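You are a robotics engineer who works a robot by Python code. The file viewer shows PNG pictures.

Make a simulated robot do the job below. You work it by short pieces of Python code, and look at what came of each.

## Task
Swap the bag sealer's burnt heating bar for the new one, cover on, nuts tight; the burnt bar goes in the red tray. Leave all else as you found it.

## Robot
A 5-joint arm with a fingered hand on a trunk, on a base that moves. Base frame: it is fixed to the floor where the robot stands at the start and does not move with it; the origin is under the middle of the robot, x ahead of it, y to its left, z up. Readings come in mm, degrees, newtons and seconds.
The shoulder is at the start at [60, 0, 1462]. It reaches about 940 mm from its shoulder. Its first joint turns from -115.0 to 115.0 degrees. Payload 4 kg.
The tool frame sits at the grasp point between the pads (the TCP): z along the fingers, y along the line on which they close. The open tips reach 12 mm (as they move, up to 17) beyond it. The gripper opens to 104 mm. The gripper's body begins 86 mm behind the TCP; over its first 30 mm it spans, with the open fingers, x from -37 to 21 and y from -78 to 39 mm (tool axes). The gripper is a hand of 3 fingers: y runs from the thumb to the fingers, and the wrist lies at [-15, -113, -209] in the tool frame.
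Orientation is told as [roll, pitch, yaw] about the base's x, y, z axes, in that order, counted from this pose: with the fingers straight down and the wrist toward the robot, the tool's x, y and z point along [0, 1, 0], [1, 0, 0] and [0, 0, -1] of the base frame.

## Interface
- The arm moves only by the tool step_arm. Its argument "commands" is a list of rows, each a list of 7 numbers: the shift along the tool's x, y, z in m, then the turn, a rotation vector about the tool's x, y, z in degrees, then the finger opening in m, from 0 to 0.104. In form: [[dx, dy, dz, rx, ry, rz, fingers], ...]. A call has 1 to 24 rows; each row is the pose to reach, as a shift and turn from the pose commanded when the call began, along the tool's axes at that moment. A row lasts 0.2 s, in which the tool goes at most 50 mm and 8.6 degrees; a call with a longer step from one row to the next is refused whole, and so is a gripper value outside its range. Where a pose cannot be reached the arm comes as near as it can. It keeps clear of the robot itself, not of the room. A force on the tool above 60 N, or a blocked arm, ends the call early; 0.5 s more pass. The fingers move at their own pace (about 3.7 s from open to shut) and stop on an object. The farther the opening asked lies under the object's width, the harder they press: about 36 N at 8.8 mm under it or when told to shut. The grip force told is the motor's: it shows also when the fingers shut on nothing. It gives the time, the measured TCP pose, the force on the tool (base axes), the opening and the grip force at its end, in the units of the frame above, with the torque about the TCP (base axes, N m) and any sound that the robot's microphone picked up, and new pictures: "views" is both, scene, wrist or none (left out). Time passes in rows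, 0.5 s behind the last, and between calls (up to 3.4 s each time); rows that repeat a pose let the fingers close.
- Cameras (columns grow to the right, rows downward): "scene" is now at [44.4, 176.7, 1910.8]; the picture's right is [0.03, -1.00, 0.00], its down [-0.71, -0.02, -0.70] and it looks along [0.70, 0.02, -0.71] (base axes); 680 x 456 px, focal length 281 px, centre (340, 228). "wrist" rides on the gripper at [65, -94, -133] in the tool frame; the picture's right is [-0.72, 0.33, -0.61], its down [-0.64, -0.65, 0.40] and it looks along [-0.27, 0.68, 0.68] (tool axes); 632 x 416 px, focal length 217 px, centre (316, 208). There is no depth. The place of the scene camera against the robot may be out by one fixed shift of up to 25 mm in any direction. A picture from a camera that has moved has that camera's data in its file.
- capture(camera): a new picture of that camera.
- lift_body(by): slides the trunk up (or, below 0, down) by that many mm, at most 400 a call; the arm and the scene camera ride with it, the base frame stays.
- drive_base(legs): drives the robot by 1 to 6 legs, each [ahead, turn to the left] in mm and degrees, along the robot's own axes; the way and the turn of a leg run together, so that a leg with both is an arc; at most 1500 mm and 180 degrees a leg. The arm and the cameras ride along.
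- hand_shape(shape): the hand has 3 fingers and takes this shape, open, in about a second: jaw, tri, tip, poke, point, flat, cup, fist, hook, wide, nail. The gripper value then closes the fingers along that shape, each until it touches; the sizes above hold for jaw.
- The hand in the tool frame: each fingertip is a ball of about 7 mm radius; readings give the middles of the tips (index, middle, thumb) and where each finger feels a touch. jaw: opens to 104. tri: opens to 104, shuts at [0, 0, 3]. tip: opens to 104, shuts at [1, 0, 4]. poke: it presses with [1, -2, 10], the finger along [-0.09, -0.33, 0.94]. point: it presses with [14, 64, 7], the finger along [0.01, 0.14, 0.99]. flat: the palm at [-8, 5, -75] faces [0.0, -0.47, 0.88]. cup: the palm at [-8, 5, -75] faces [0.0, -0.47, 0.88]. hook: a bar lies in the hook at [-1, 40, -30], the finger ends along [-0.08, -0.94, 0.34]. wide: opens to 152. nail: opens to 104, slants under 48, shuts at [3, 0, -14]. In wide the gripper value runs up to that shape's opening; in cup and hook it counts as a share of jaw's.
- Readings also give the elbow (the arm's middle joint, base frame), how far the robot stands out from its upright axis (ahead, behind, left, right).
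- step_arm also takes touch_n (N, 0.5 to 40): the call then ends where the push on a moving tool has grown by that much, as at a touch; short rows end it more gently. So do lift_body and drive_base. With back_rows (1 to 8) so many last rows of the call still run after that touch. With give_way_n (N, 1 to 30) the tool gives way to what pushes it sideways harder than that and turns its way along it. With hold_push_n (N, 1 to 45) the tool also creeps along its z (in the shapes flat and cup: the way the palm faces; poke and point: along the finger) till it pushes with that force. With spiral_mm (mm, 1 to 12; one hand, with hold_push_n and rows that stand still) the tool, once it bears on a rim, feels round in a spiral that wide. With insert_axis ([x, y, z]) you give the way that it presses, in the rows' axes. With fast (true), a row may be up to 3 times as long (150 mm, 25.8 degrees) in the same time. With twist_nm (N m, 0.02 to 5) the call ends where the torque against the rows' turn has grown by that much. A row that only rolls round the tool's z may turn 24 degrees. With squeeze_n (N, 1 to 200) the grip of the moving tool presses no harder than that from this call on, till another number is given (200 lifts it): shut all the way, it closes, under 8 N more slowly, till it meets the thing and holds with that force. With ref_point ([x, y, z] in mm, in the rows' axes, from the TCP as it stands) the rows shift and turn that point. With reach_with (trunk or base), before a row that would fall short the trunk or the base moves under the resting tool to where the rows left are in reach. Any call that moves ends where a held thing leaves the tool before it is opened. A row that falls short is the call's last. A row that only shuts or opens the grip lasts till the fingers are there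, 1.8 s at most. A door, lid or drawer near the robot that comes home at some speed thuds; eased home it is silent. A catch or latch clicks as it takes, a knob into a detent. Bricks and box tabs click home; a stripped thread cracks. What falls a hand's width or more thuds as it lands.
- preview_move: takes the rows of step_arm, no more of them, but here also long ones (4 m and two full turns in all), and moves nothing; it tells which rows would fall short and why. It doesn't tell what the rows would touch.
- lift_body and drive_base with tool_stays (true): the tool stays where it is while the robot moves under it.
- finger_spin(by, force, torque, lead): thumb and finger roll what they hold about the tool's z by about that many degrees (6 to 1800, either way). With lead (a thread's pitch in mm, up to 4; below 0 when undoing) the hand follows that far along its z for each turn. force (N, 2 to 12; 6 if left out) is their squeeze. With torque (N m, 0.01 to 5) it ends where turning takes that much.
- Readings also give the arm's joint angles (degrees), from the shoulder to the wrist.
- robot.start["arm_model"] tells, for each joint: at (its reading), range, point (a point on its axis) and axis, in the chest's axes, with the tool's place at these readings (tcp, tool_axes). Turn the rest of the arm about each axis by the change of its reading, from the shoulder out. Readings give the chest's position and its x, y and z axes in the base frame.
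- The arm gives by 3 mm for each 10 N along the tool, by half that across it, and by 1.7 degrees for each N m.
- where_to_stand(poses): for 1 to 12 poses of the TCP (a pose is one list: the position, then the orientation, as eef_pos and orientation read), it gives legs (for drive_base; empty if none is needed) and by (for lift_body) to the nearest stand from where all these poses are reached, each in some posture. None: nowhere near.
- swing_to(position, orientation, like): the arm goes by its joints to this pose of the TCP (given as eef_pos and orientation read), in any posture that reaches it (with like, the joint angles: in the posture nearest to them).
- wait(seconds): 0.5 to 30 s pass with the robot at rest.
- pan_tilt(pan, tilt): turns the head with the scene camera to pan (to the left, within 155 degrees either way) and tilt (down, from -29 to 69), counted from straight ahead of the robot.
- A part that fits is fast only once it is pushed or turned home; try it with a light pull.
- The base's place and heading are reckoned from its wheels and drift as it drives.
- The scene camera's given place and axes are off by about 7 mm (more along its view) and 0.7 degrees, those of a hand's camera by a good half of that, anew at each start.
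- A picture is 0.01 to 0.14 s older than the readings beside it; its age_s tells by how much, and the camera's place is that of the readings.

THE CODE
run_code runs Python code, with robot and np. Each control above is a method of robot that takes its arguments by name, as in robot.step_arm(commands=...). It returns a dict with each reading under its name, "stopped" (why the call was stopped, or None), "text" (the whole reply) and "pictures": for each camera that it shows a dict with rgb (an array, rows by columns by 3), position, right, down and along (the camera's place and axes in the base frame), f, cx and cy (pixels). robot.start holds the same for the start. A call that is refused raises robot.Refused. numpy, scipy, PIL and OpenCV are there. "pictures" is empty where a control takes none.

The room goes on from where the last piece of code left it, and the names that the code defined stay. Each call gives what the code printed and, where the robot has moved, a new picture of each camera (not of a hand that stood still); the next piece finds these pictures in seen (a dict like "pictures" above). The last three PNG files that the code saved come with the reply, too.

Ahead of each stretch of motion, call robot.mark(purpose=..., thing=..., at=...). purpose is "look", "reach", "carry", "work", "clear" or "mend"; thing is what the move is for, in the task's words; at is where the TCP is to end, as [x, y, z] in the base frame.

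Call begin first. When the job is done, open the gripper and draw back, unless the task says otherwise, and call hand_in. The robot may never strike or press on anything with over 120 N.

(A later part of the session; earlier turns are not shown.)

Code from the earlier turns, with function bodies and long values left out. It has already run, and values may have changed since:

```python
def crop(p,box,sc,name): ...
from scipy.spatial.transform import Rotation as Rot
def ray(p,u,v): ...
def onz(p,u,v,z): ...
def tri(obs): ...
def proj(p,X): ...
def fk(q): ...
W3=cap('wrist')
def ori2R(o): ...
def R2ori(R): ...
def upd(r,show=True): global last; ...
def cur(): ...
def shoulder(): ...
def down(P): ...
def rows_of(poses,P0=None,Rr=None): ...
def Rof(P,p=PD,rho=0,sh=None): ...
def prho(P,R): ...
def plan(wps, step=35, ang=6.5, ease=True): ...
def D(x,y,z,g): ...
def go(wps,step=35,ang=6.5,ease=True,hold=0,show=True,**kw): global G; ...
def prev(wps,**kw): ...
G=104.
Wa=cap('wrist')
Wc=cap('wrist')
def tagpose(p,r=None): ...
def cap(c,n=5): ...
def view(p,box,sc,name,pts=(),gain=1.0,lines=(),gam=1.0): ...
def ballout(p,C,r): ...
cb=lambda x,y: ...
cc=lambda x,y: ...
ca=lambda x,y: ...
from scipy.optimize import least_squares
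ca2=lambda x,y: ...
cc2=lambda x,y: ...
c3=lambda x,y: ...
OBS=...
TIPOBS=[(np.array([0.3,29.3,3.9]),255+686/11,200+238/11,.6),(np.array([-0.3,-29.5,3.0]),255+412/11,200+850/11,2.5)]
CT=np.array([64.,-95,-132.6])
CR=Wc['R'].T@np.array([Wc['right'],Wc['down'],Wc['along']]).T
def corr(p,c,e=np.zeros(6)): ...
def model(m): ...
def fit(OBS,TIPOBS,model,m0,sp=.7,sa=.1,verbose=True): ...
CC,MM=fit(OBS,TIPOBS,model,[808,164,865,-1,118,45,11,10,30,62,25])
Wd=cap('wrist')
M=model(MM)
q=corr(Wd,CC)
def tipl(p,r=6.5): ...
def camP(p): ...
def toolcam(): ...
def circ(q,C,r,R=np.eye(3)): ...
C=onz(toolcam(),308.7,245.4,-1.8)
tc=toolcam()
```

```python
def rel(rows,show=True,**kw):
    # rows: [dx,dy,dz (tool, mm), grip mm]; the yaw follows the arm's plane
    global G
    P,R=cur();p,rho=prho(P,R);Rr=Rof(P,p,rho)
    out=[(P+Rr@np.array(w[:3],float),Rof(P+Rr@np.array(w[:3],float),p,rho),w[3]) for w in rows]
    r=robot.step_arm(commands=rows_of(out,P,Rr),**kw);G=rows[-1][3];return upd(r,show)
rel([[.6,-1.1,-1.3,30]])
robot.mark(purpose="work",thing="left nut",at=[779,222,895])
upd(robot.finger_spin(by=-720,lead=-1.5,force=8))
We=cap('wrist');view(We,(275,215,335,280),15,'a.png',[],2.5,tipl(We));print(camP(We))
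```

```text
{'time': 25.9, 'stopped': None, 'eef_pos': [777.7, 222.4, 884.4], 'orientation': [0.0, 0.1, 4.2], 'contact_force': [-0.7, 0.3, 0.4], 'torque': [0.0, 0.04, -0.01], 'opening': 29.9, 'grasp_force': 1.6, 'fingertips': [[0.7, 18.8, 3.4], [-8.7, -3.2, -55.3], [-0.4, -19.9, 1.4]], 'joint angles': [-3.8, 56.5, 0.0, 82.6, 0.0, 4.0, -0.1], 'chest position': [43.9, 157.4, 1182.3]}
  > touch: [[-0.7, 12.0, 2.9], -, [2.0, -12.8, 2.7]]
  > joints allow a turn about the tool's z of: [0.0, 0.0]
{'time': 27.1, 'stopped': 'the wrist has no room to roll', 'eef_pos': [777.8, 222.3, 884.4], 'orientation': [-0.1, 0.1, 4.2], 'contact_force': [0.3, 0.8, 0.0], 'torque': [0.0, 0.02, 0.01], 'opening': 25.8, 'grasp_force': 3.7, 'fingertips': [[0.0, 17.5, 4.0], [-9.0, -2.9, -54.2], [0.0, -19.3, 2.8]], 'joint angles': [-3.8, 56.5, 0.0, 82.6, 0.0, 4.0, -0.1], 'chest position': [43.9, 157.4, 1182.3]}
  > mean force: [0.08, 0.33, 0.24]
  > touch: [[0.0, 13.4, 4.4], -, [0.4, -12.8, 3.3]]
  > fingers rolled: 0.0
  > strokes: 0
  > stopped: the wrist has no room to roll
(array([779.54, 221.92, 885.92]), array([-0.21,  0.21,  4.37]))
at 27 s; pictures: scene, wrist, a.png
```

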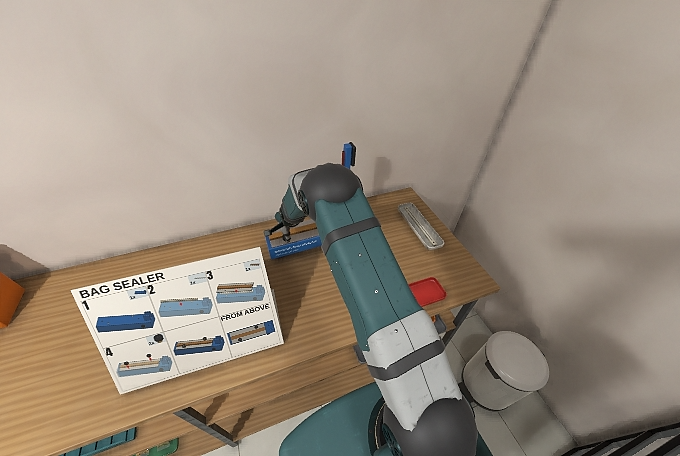

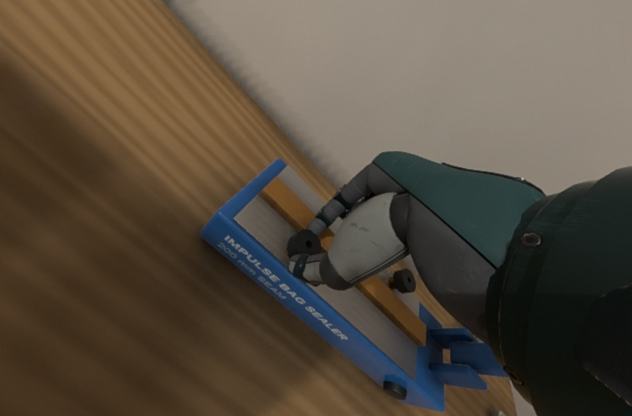

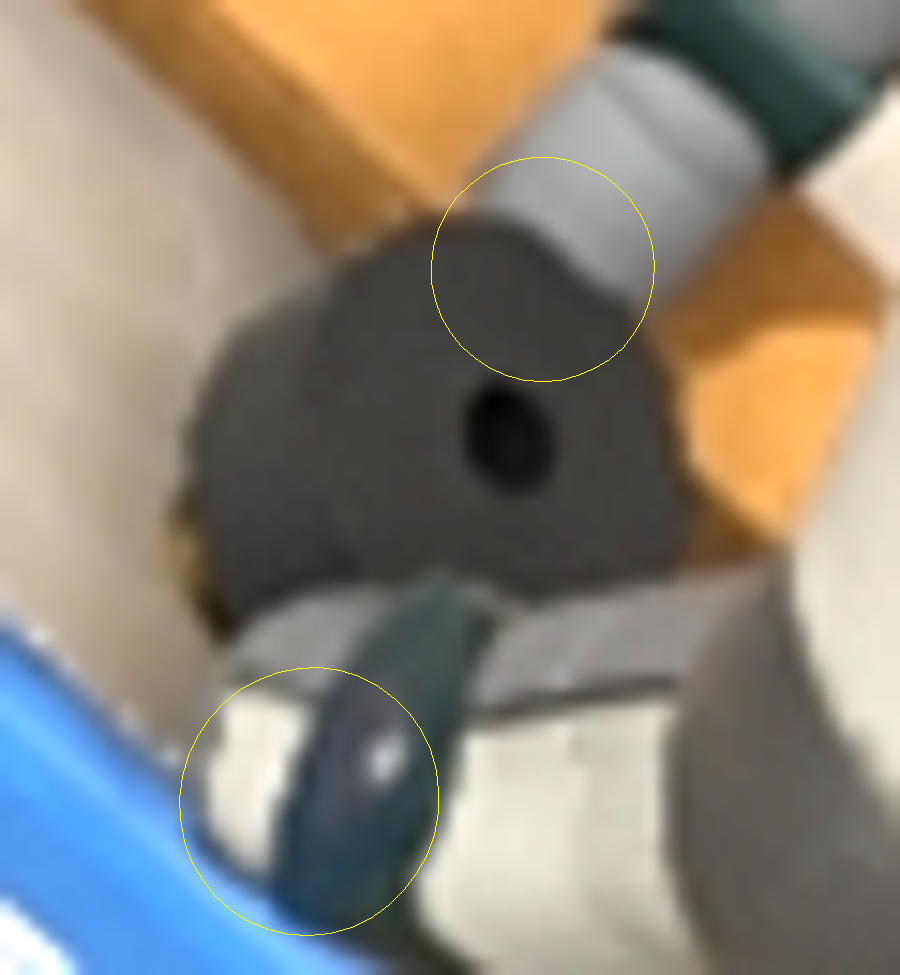

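```python
try:
    upd(robot.finger_spin(by=-120,force=10))
except robot.Refused as e: print('refused',e)
Wf=cap('wrist');view(Wf,(275,215,335,280),15,'a.png',[],2.5,tipl(Wf));print(camP(Wf))
```

```text
{'time': 36.0, 'stopped': None, 'eef_pos': [777.8, 222.2, 884.8], 'orientation': [0.0, 0.1, 4.2], 'contact_force': [0.5, -0.4, -0.9], 'torque': [0.0, 0.0, 0.01], 'opening': 32.4, 'grasp_force': 0.0, 'fingertips': [[1.2, 23.1, 4.4], [-8.3, -2.7, -47.0], [-1.3, -23.7, 2.8]], 'joint angles': [-3.8, 56.5, 0.0, 82.5, 0.0, 4.0, 0.0], 'chest position': [43.9, 157.3, 1182.3]}
  > fingers rolled: -118.0
  > strokes: 4
(array([779.57, 221.8 , 886.27]), array([-0.19,  0.22,  4.34]))
at 36 s; pictures: scene, wrist, a.png
```

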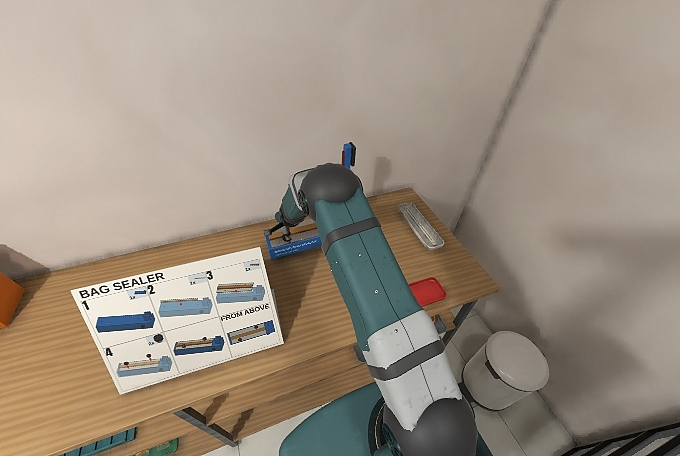

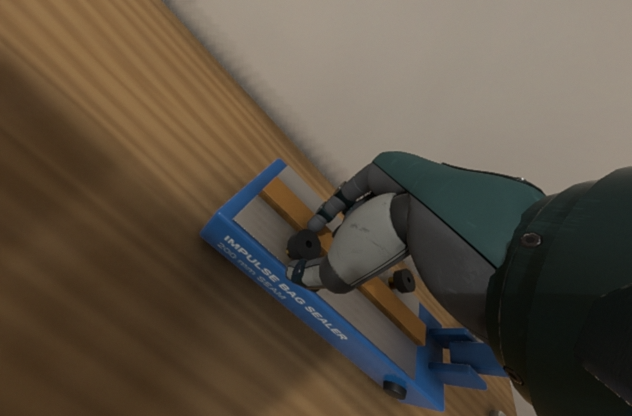

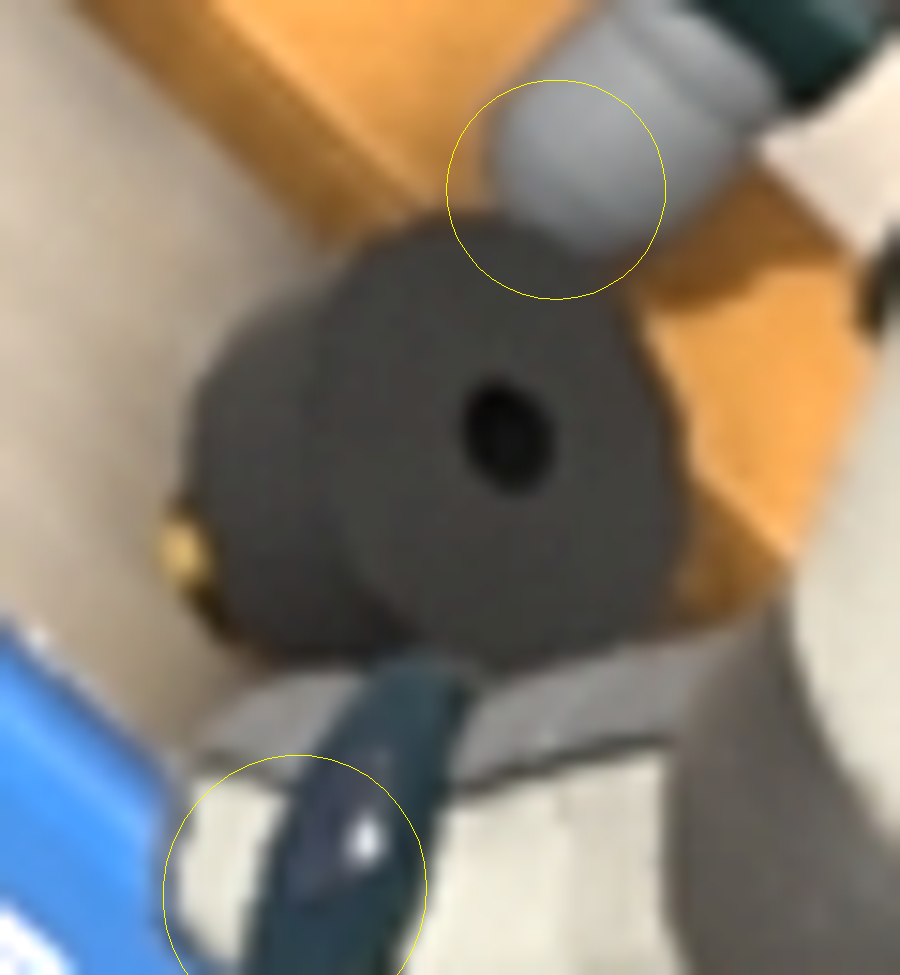

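```python
def hole(p,u,v,rad=5):
    g=p['rgb'].astype(float).mean(2)
    for it in range(4):
        yy,xx=np.mgrid[:g.shape[0],:g.shape[1]]+.5;dd=np.hypot(xx-u,yy-v);m=dd<rad
        bg=np.median(g[(dd>=rad)&(dd<rad+1.5)]);w=np.clip(bg*.85-g,0,None)*m
        u,v=(w*xx).sum()/w.sum(),(w*yy).sum()/w.sum()
    return np.array([u,v])
def zon(p,uv,xy):
    o,d=ray(corr(p,CC),*uv);t=((np.array(xy)-o[:2])@d[:2])/(d[:2]@d[:2]);return o+t*d
N1=onz(corr(We,CC),*hole(We,309,244.3),886.7);print(N1,zon(Wf,hole(Wf,309,244.3),N1[:2]))
upd(robot.finger_spin(by=-450,lead=-1.0,force=8))
Wg=cap('wrist');view(Wg,(275,215,335,280),15,'a.png',[],2.5,tipl(Wg));print(camP(Wg),zon(Wg,hole(Wg,309,244.3),N1[:2]))
```

```text
[779.83 223.13 886.7 ] [779.81 223.1  887.14]
{'time': 37.9, 'stopped': 'the wrist has no room to roll', 'eef_pos': [777.8, 222.4, 884.4], 'orientation': [0.0, 0.1, 4.2], 'contact_force': [0.0, 0.1, 0.3], 'torque': [0.02, 0.0, 0.0], 'opening': 21.2, 'grasp_force': 8.4, 'fingertips': [[-0.1, 17.0, 3.1], [-7.8, -2.8, -57.3], [-0.5, -17.8, 3.4]], 'joint angles': [-3.8, 56.5, 0.0, 82.5, 0.0, 4.0, -0.1], 'chest position': [44.0, 157.3, 1182.3]}
  > mean force: [0.33, -0.53, 0.13]
  > touch: [[-0.1, 12.0, 4.2], -, [-0.6, -13.5, 2.3]]
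  > fingers rolled: 0.0
  > strokes: 0
  > stopped: the wrist has no room to roll
(array([779.6 , 221.92, 885.87]), array([-0.19,  0.22,  4.36])) [779.82 223.12 887.03]
at 38 s; pictures: scene, wrist, a.png
```

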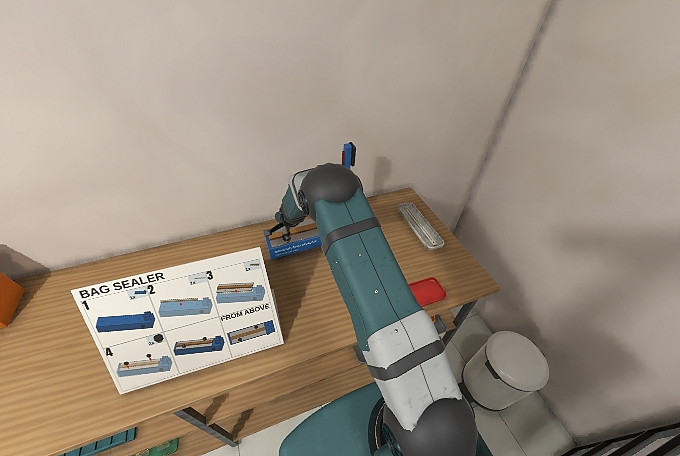

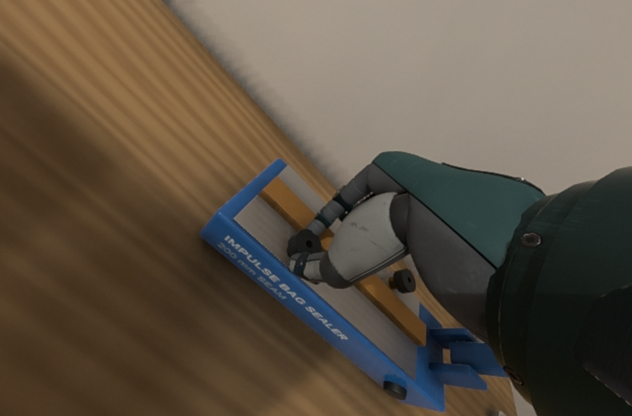

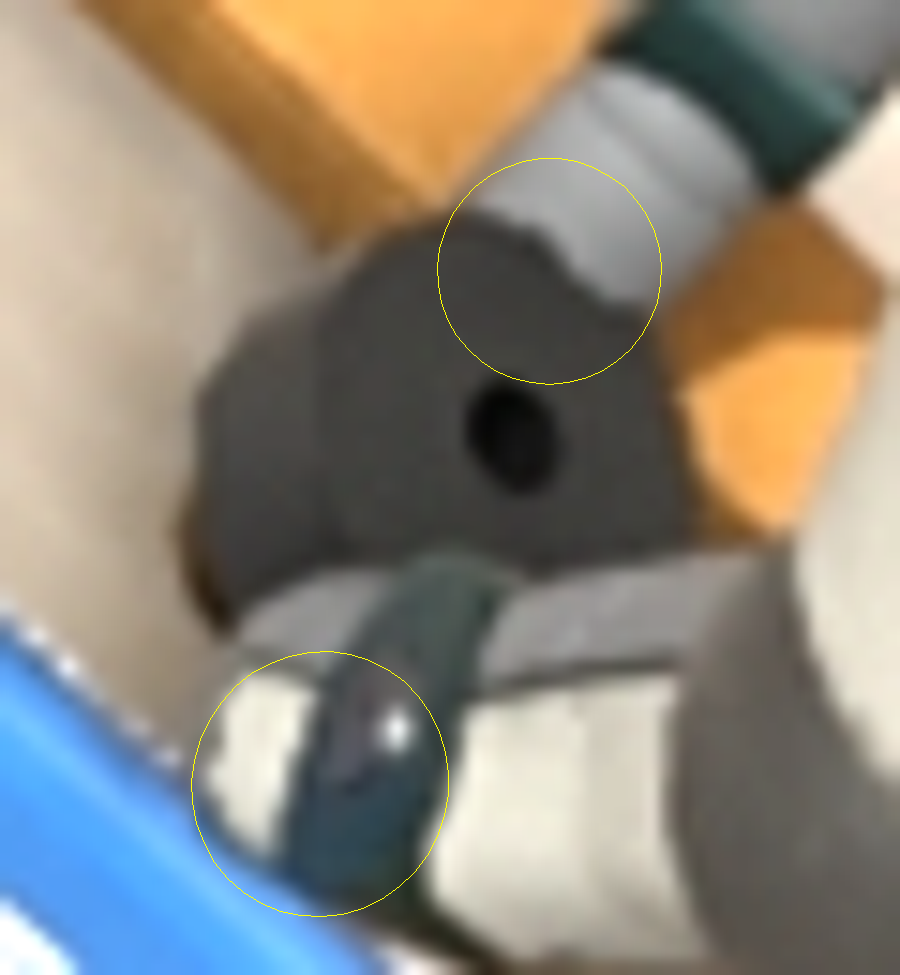

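```python
r=upd(robot.finger_spin(by=-360,lead=-1.0,force=8,torque=0.06))
if not r.get('strokes'):
    upd(robot.finger_spin(by=-240,force=7))
Wg=cap('wrist');view(Wg,(275,215,335,280),15,'a.png',[],2.5,tipl(Wg));print(camP(Wg),zon(Wg,hole(Wg,309,244.3),N1[:2]))
```

```text
{'time': 39.1, 'stopped': 'the wrist has no room to roll', 'eef_pos': [777.8, 222.4, 884.4], 'orientation': [0.0, 0.1, 4.2], 'contact_force': [-0.3, -0.4, 0.6], 'torque': [-0.01, -0.01, 0.03], 'opening': 21.2, 'grasp_force': 8.6, 'fingertips': [[-0.1, 17.0, 3.1], [-7.6, -3.6, -57.5], [-0.5, -17.8, 3.4]], 'joint angles': [-3.8, 56.5, 0.0, 82.5, 0.0, 4.0, -0.1], 'chest position': [44.0, 157.3, 1182.3]}
  > mean force: [-0.43, -0.28, -0.12]
  > touch: [[0.2, 13.1, 3.8], -, [0.0, -13.0, 3.3]]
  > fingers rolled: 0.0
  > strokes: 0
  > stopped: the wrist has no room to roll
{'time': 55.7, 'stopped': None, 'eef_pos': [777.3, 222.7, 884.8], 'orientation': [0.0, 0.1, 4.2], 'contact_force': [0.1, 0.0, 1.0], 'torque': [0.03, -0.01, 0.02], 'opening': 31.1, 'grasp_force': 0.1, 'fingertips': [[1.4, 21.6, 3.1], [-7.9, -3.2, -50.7], [0.0, -23.0, 2.7]], 'joint angles': [-3.9, 56.4, 0.0, 82.7, 0.0, 3.9, 0.0], 'chest position': [43.9, 157.4, 1182.3]}
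  > fingers rolled: -239.0
  > strokes: 8
(array([779.02, 222.27, 886.26]), array([-0.18,  0.21,  4.35])) [779.81 223.1  887.97]
at 56 s; pictures: scene, wrist, a.png
```

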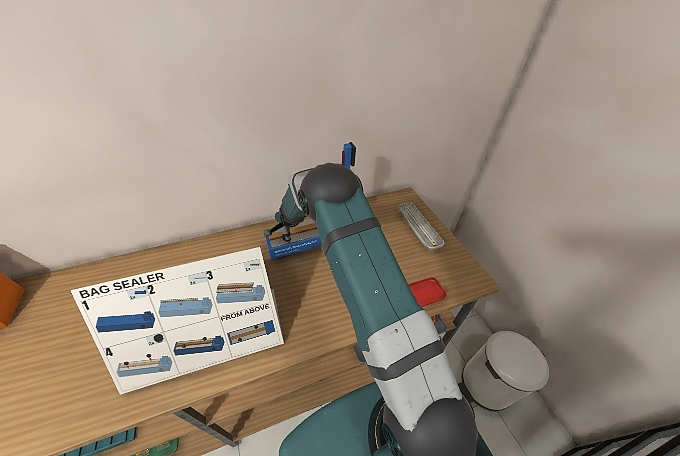

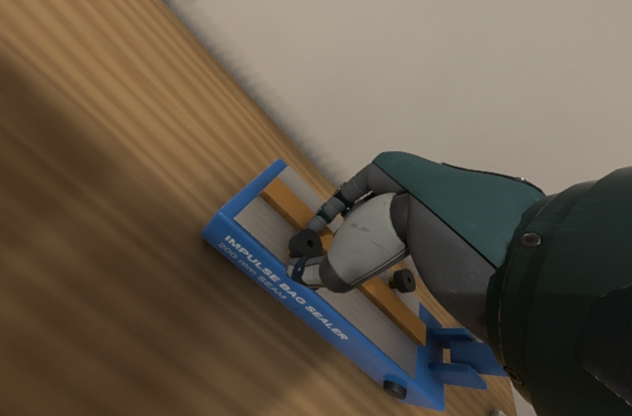

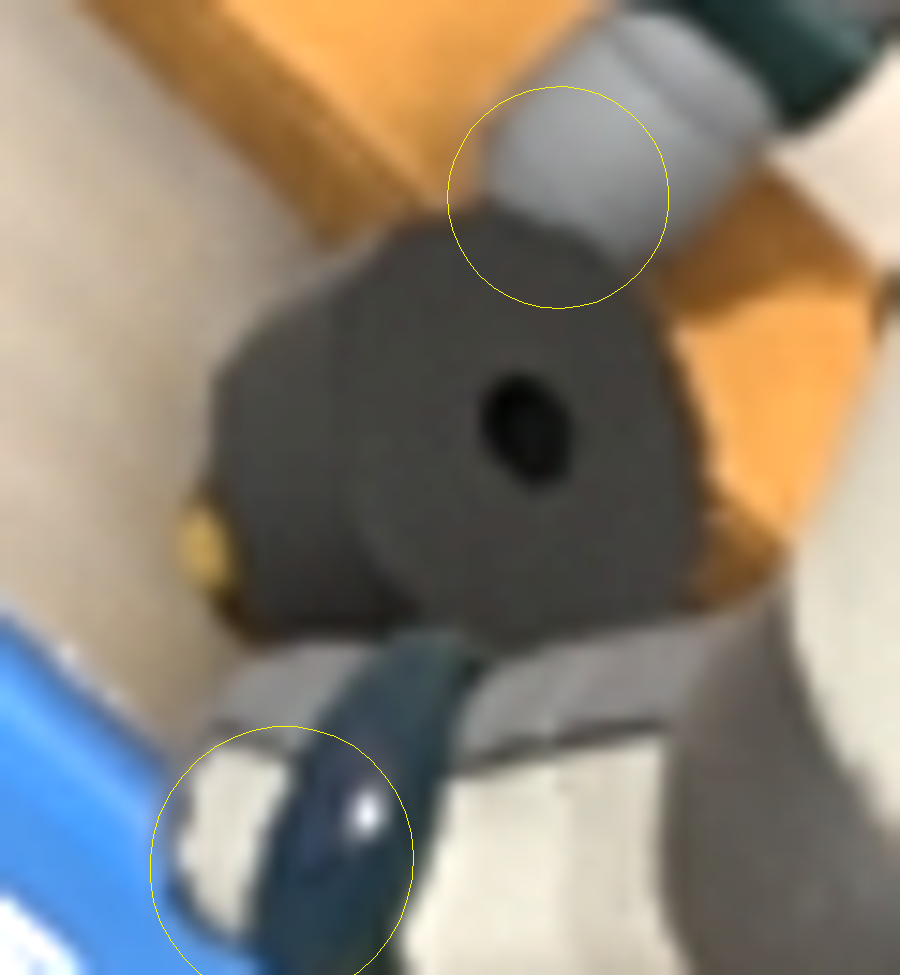

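```python
rel([[0,0,0,0],[0,0,0,0],[0,.3,-1.5,0],[0,.3,-1.5,0],[0,.3,-1.5,0]],squeeze_n=7)
Wg=cap('wrist');view(Wg,(275,215,335,280),15,'a.png',[],2.5,tipl(Wg));print(camP(Wg),zon(Wg,hole(Wg,309,244.3),N1[:2]))
```

```text
{'time': 57.4, 'stopped': None, 'eef_pos': [778.7, 223.6, 885.5], 'orientation': [0.0, 0.1, 4.3], 'contact_force': [-0.3, -0.6, -1.2], 'torque': [-0.01, -0.01, 0.02], 'opening': 22.7, 'grasp_force': 7.6, 'fingertips': [[-0.2, 17.9, 3.9], [-9.5, -4.1, -56.2], [-0.4, -18.9, 2.3]], 'joint angles': [-3.9, 56.4, 0.0, 82.6, 0.0, 4.0, 0.0], 'chest position': [44.1, 157.3, 1182.3]}
  > mean force: [0.37, -0.6, -0.74]
  > touch: [[-0.7, 12.9, 3.6], -, [0.7, -13.1, 2.9]]
  > joints allow a turn about the tool's z of: [0.0, 0.0]
(array([778.93, 222.56, 886.21]), array([-0.26,  0.24,  4.4 ])) [779.63 222.77 887.11]
at 57 s; pictures: scene, wrist, a.png
```

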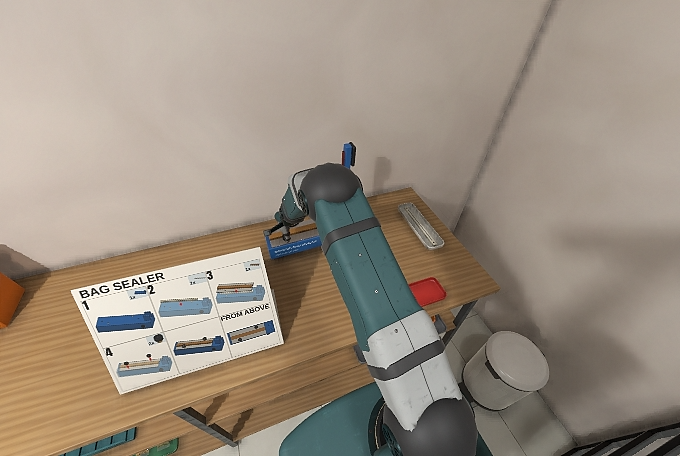

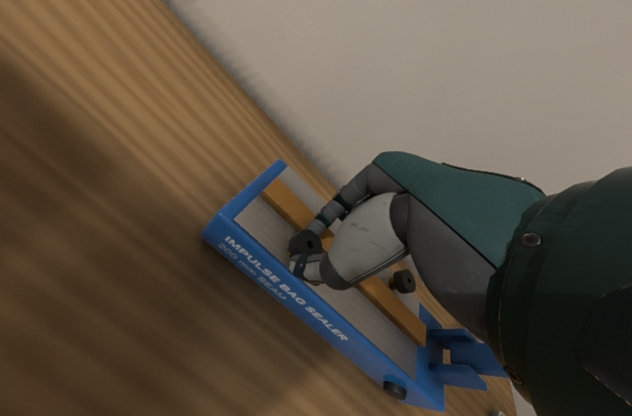

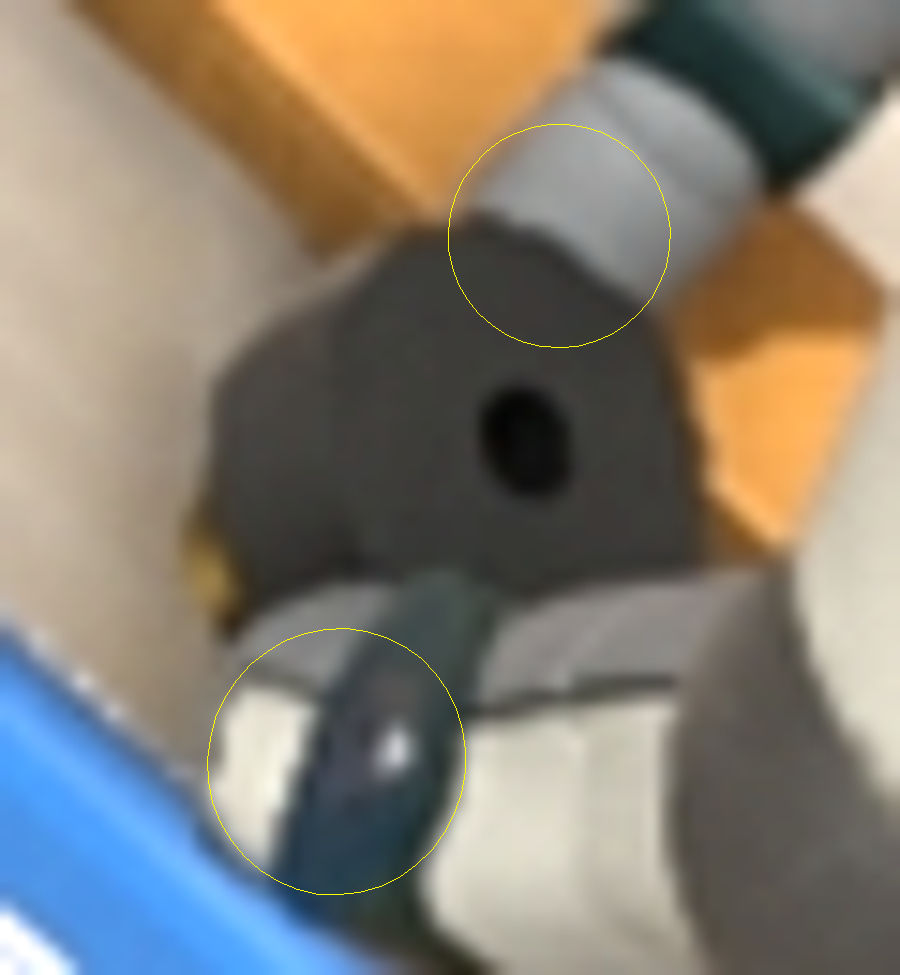

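```python
import cv2
M=model(MM)
REFP=[M[k]+[0,0,1.3] for k in('cfl','cbl','rfl','rbl','rfr','rbr','cfr')]+[np.array([761,250,845.]),np.array([760,150,845.]),np.array([750,28,828.])]
def align(p,ref,pts=REFP,v=False):
    # shift picture p's camera so that the fixed points fall where they do in the reference picture
    qr=corr(ref,CC);qp=corr(p,CC)
    a=np.float32([proj(qr,X)-.5 for X in pts]);b0=np.float32([proj(qp,X)-.5 for X in pts])
    f=lambda im:np.clip(128+im[...,0].astype(float)-im[...,2]*.9+.3*(im[...,1]-100.),0,255).astype(np.uint8)
    b,st,_=cv2.calcOpticalFlowPyrLK(f(ref['rgb']),f(p['rgb']),a,b0.copy(),winSize=(15,15),maxLevel=1,flags=cv2.OPTFLOW_USE_INITIAL_FLOW,criteria=(3,50,.001))
    so=least_squares(lambda t:np.concatenate([proj(qp,X-t)-.5-u for X,u in zip(pts,b)]),np.zeros(3),loss='cauchy',f_scale=.25)
    if v: print('shift',so.x,'res',so.fun)
    q=dict(p);q['position']=p['position']+so.x;return q
g=align(Wg,We,v=True);print(camP(g)[0],zon(g,hole(g,309,244.3),N1[:2]))
g=align(Wf,We,v=True);print(camP(g)[0],zon(g,hole(g,309,244.3),N1[:2]))
```

```text
shift [0.59 0.05 0.14] res [ 0.18 -0.04 -0.03 -0.09 -0.29  0.15  0.3  -0.24  0.08  0.21  0.01  0.06
 -0.15  0.21  0.06 -0.03 -0.03 -0.02 -0.27 -0.42]
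[779.51 222.61 886.35] [779.79 223.07 887.8 ]
shift [-0.05 -0.01  0.02] res [ 0.02 -0.08 -0.14 -0.05 -0.22  0.24  0.1   0.01  0.13 -0.01  0.02  0.11
  0.07  0.03  0.06  0.01 -0.01 -0.02 -0.2  -0.32]
[779.53 221.79 886.29] [779.8  223.07 887.12]
at 57 s; pictures: none, as the robot has not moved
```

```python
def nut1():
    global Wg
    Wg=cap('wrist');g=align(Wg,We);h=hole(g,*proj(toolcam(),[0,0,-2]),rad=6);h=hole(g,*h)
    print('hand',camP(g)[0],'nut',zon(g,h,N1[:2]),h);view(Wg,(275,215,335,280),12,'a.png',[h],2.5)
upd(robot.finger_spin(by=-240,force=7));nut1()
```

```text
{'time': 74.1, 'stopped': None, 'eef_pos': [777.9, 222.4, 887.1], 'orientation': [0.0, 0.1, 4.2], 'contact_force': [0.4, 0.6, 0.6], 'torque': [-0.02, -0.01, 0.0], 'opening': 31.6, 'grasp_force': 0.1, 'fingertips': [[-0.9, 21.7, 3.5], [-8.5, -4.9, -49.7], [-1.4, -24.0, 3.2]], 'joint angles': [-3.9, 56.4, 0.0, 82.5, 0.0, 4.1, 0.0], 'chest position': [43.9, 157.4, 1182.3]}
  > fingers rolled: -239.0
  > strokes: 8
hand [779.89 222.34 887.04] nut [779.81 223.1  888.76] [309.72 244.42]
at 74 s; pictures: scene, wrist, a.png
```

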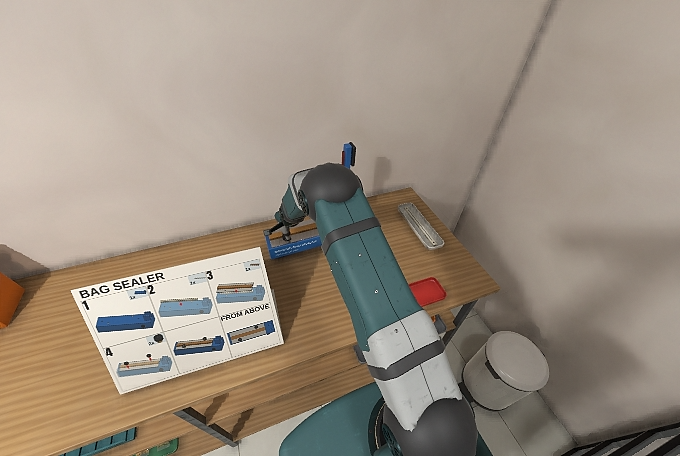

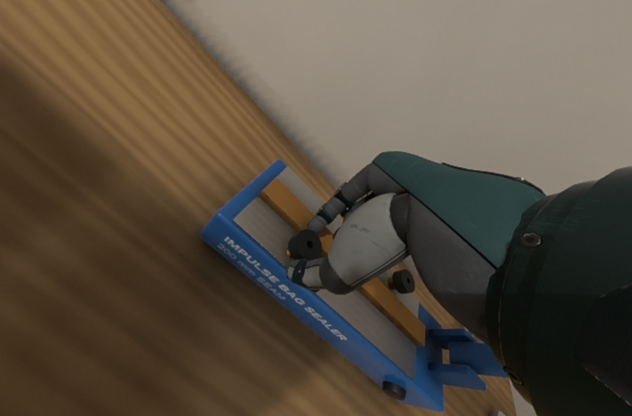

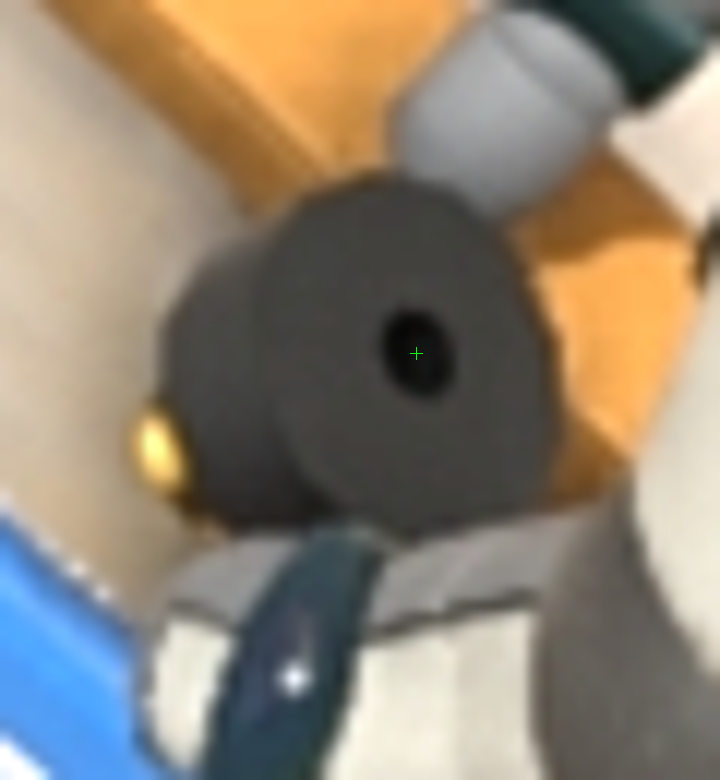

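```python
def nutz(ref,N,pts=REFP):
    global Wg
    Wg=cap('wrist',3);g=align(Wg,ref,pts);h=hole(g,*proj(toolcam(),[0,0,-2]),rad=6);h=hole(g,*h)
    view(Wg,(275,215,335,280),12,'a.png',[h],2.5);return zon(g,h,N[:2]),camP(g)[0]
z0=888.76;tot=596
for i in range(4):
    r=upd(robot.finger_spin(by=-120,force=6),False);tot-=r['fingers rolled']
    X,H=nutz(We,N1);print(tot,r['stopped'],r['strokes'],r['opening'],X,H)
    if r['stopped'] or not .2<X[2]-z0<.7 or np.linalg.norm(X[:2]-N1[:2])>.25: break
    z0=X[2]
```

```text
714.0 None 5 32.6 [779.77 223.03 889.18] [779.72 222.31 887.37]
831.0 None 4 33.4 [779.67 222.86 889.82] [779.63 222.25 887.33]
at 98 s; pictures: scene, wrist, a.png
```

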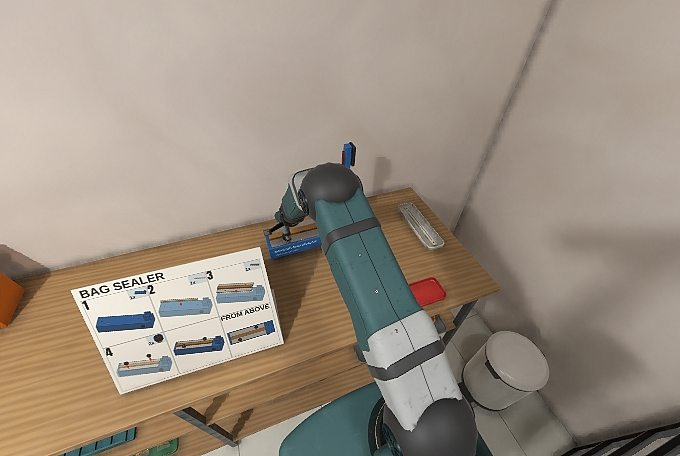

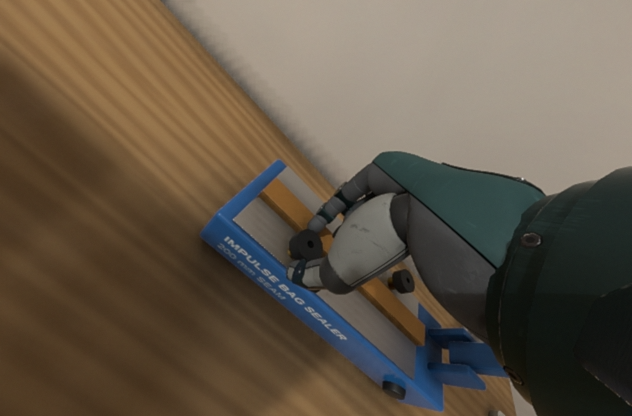

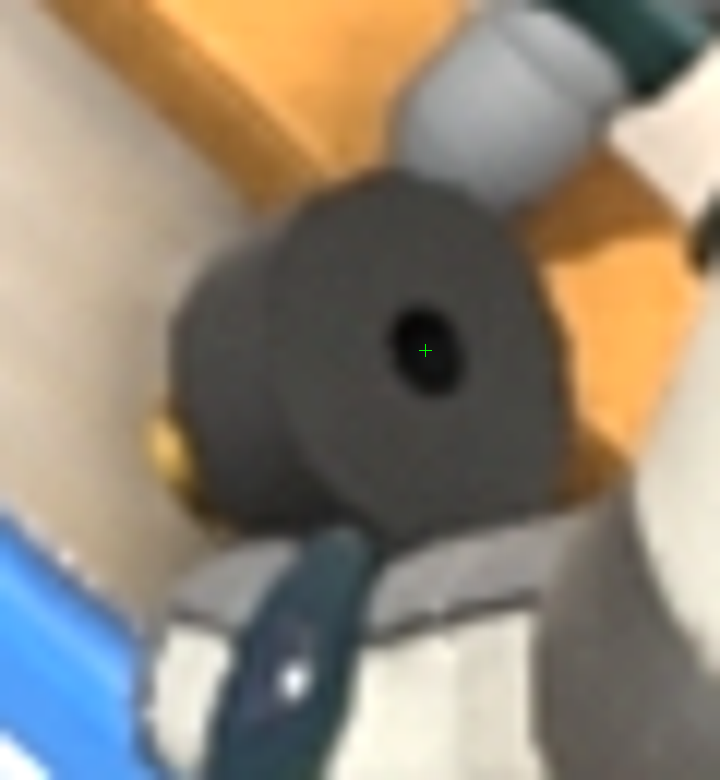

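```python
rel([[0,0,0,0],[0,0,0,0]],squeeze_n=7,show=False)
rel([[0,0,-z,0] for z in (1,2,3,4,6,9,13,17)],touch_n=3)
Wh=cap('wrist');view(Wh,(255,205,345,295),10,'a.png',[],2.5);print(camP(Wh))
```

```text
{'time': 101.9, 'stopped': None, 'eef_pos': [778.8, 222.4, 905.4], 'orientation': [0.0, 0.1, 4.2], 'contact_force': [-0.3, 0.3, -0.4], 'torque': [0.01, 0.01, -0.01], 'opening': 22.1, 'grasp_force': 7.3, 'fingertips': [[-0.7, 17.2, 3.5], [-8.6, -2.8, -58.3], [0.2, -19.7, 2.6]], 'joint angles': [-3.8, 54.3, 0.0, 83.3, 0.0, 5.5, 0.0], 'chest position': [43.8, 157.4, 1182.3]}
  > touch: [[0.5, 11.3, 4.0], -, [-1.0, -12.9, 3.2]]
  > joints allow a turn about the tool's z of: [0.0, 0.0]
(array([778.71, 221.91, 904.4 ]), array([-0.25,  0.17,  4.35]))
at 102 s; pictures: scene, wrist, a.png
```

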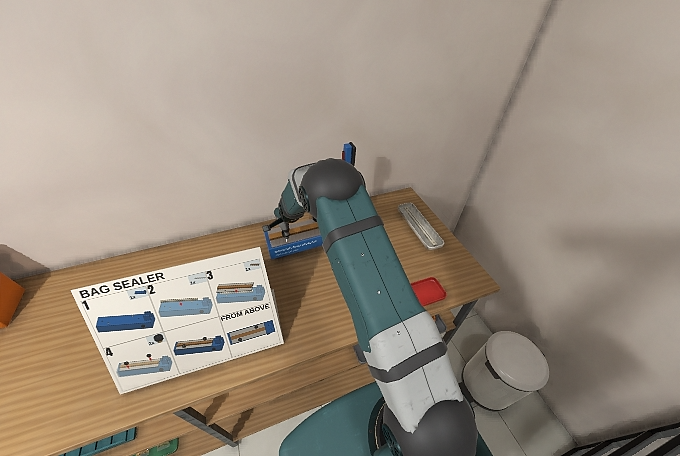

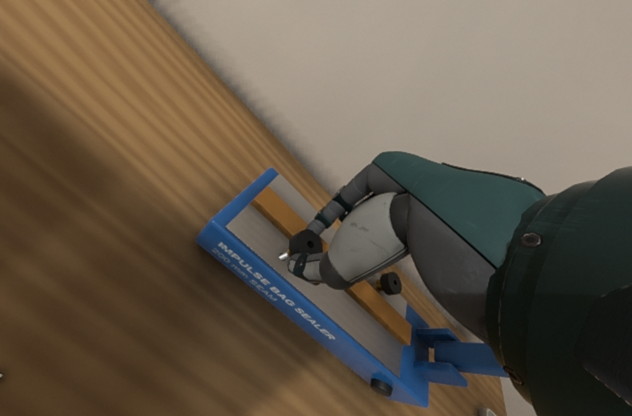

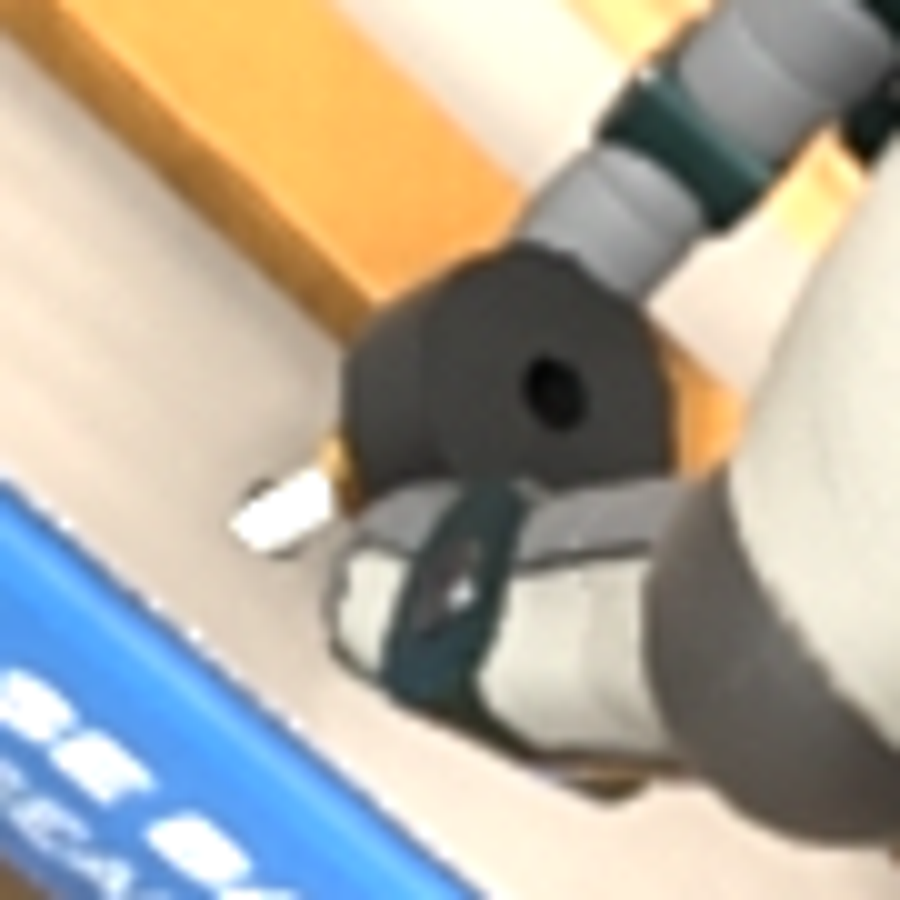

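```python
print(hole(Wh,310.4,244.2))
robot.mark(purpose="carry",thing="left nut",at=[685,190,822])
go([D(772,220,918,0),D(715,200,905,0),D(685,190,838,0)],step=28)
Wi=cap('wrist')
go([D(685,190,810,0)],step=2.5,ease=False,touch_n=2)
Wj=cap('wrist');view(Wj,(255,205,345,295),10,'a.png',[],2.);print(camP(Wj),hole(Wj,310.4,244.2))
```

```text
[310.34 244.29]
{'time': 103.7, 'stopped': None, 'eef_pos': [683.1, 189.6, 836.0], 'orientation': [0.0, -0.2, 1.7], 'contact_force': [0.9, -0.1, -0.2], 'torque': [0.02, 0.01, 0.02], 'opening': 22.1, 'grasp_force': 6.9, 'fingertips': [[-0.7, 17.2, 3.5], [-8.6, -2.8, -58.3], [0.2, -19.7, 2.6]], 'joint angles': [-1.4, 53.1, 0.0, 104.0, 0.0, -14.2, 0.0], 'chest position': [43.9, 157.3, 1182.4]}
  > touch: [[-0.1, 11.9, 3.6], -, [0.0, -12.1, 3.6]]
  > joints allow a turn about the tool's z of: [0.0, 0.0]
{'time': 105.9, 'stopped': "stopped in row 9: the force on the tool changed by as much as was asked; the commanded pose now lies on the row's line, as far along as the tool got", 'eef_pos': [685.7, 190.6, 821.9], 'orientation': [0.0, -0.2, 1.7], 'contact_force': [-0.2, -0.4, 1.5], 'torque': [-0.05, 0.0, 0.01], 'opening': 21.0, 'grasp_force': 6.7, 'fingertips': [[-0.7, 17.2, 3.5], [-8.6, -2.8, -58.3], [0.2, -19.7, 2.6]], 'joint angles': [-1.4, 55.4, 0.0, 102.4, 0.0, -15.0, 0.0], 'chest position': [43.8, 157.3, 1182.3]}
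  > touch: [[0.3, 12.1, 3.7], -, [-0.5, -13.1, 2.4]]
  > joints allow a turn about the tool's z of: [0.0, 0.0]
  > stopped in row 9: the force on the tool changed by as much as was asked; the commanded pose now lies on the row's line, as far along as the tool got
(array([687.42, 191.21, 821.44]), array([-0.18, -0.09,  1.86])) [310.85 244.75]
at 106 s; pictures: scene, wrist, a.png
```

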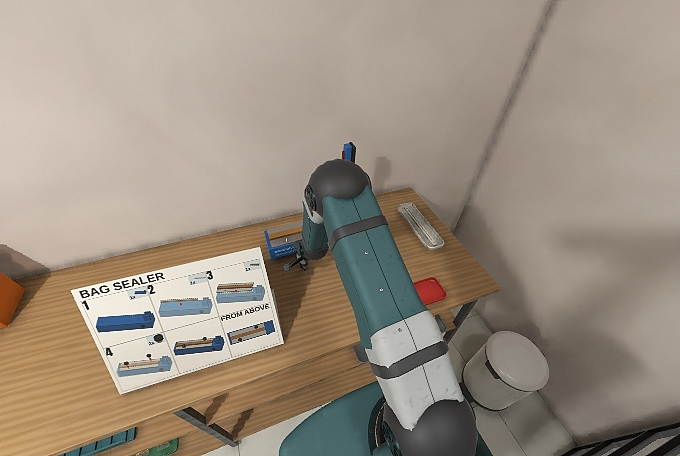

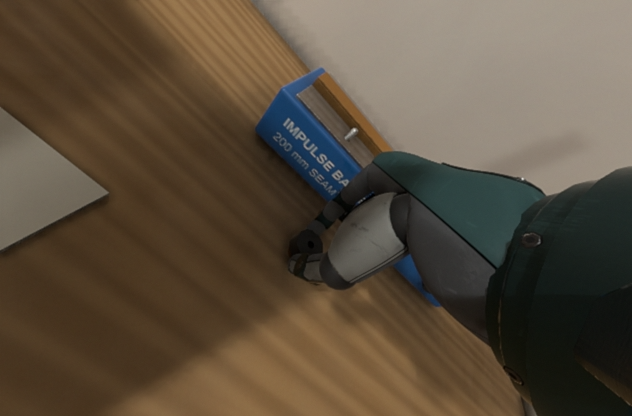

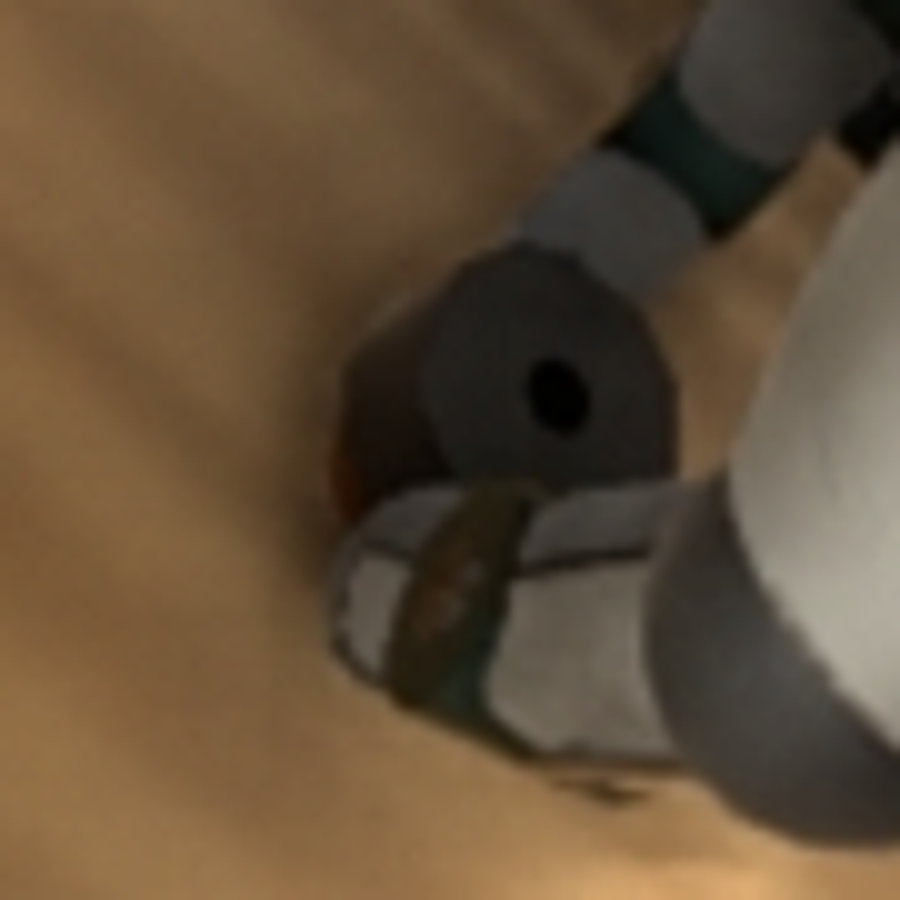

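```python
NUT1_TCP=(camP(Wj)[0]+Wj['P'])/2
robot.mark(purpose="clear",thing="left nut",at=[686,191,850])
rel([[0,0,0,30],[0,0,0,38]],show=False)
Wk=cap('wrist')
robot.mark(purpose="reach",thing="right nut",at=[839,93,887])
go([D(686,190.5,855,38),D(715,170,915,38),D(810,108,925,38),D(839,93,912,38)],step=30)
Wl=cap('wrist');q=corr(Wl,CC)
view(Wk,(255,205,345,295),7,'a.png',[],2.)
view(Wl,(180,120,400,340),5,'b.png',[proj(q,M[k]+[0,0,1.3]) for k in M],1.6);print(camP(Wl))
```

```text
{'time': 110.6, 'stopped': None, 'eef_pos': [840.1, 92.1, 911.1], 'orientation': [0.1, 0.4, -6.3], 'contact_force': [0.1, -0.7, -0.5], 'torque': [0.0, 0.0, -0.02], 'opening': 38.5, 'grasp_force': 0.2, 'fingertips': [[0.6, 25.5, 4.6], [-9.2, -4.4, -47.6], [-0.7, -27.1, 2.9]], 'joint angles': [6.6, 63.3, 0.0, 63.1, 0.0, 17.0, 0.2], 'chest position': [43.7, 157.3, 1182.4]}
  > joints allow a turn about the tool's z of: [0.0, 0.0]
(array([841.09,  92.16, 911.78]), array([-0.09,  0.57, -6.2 ]))
at 111 s; pictures: scene, wrist, a.png, b.png
```

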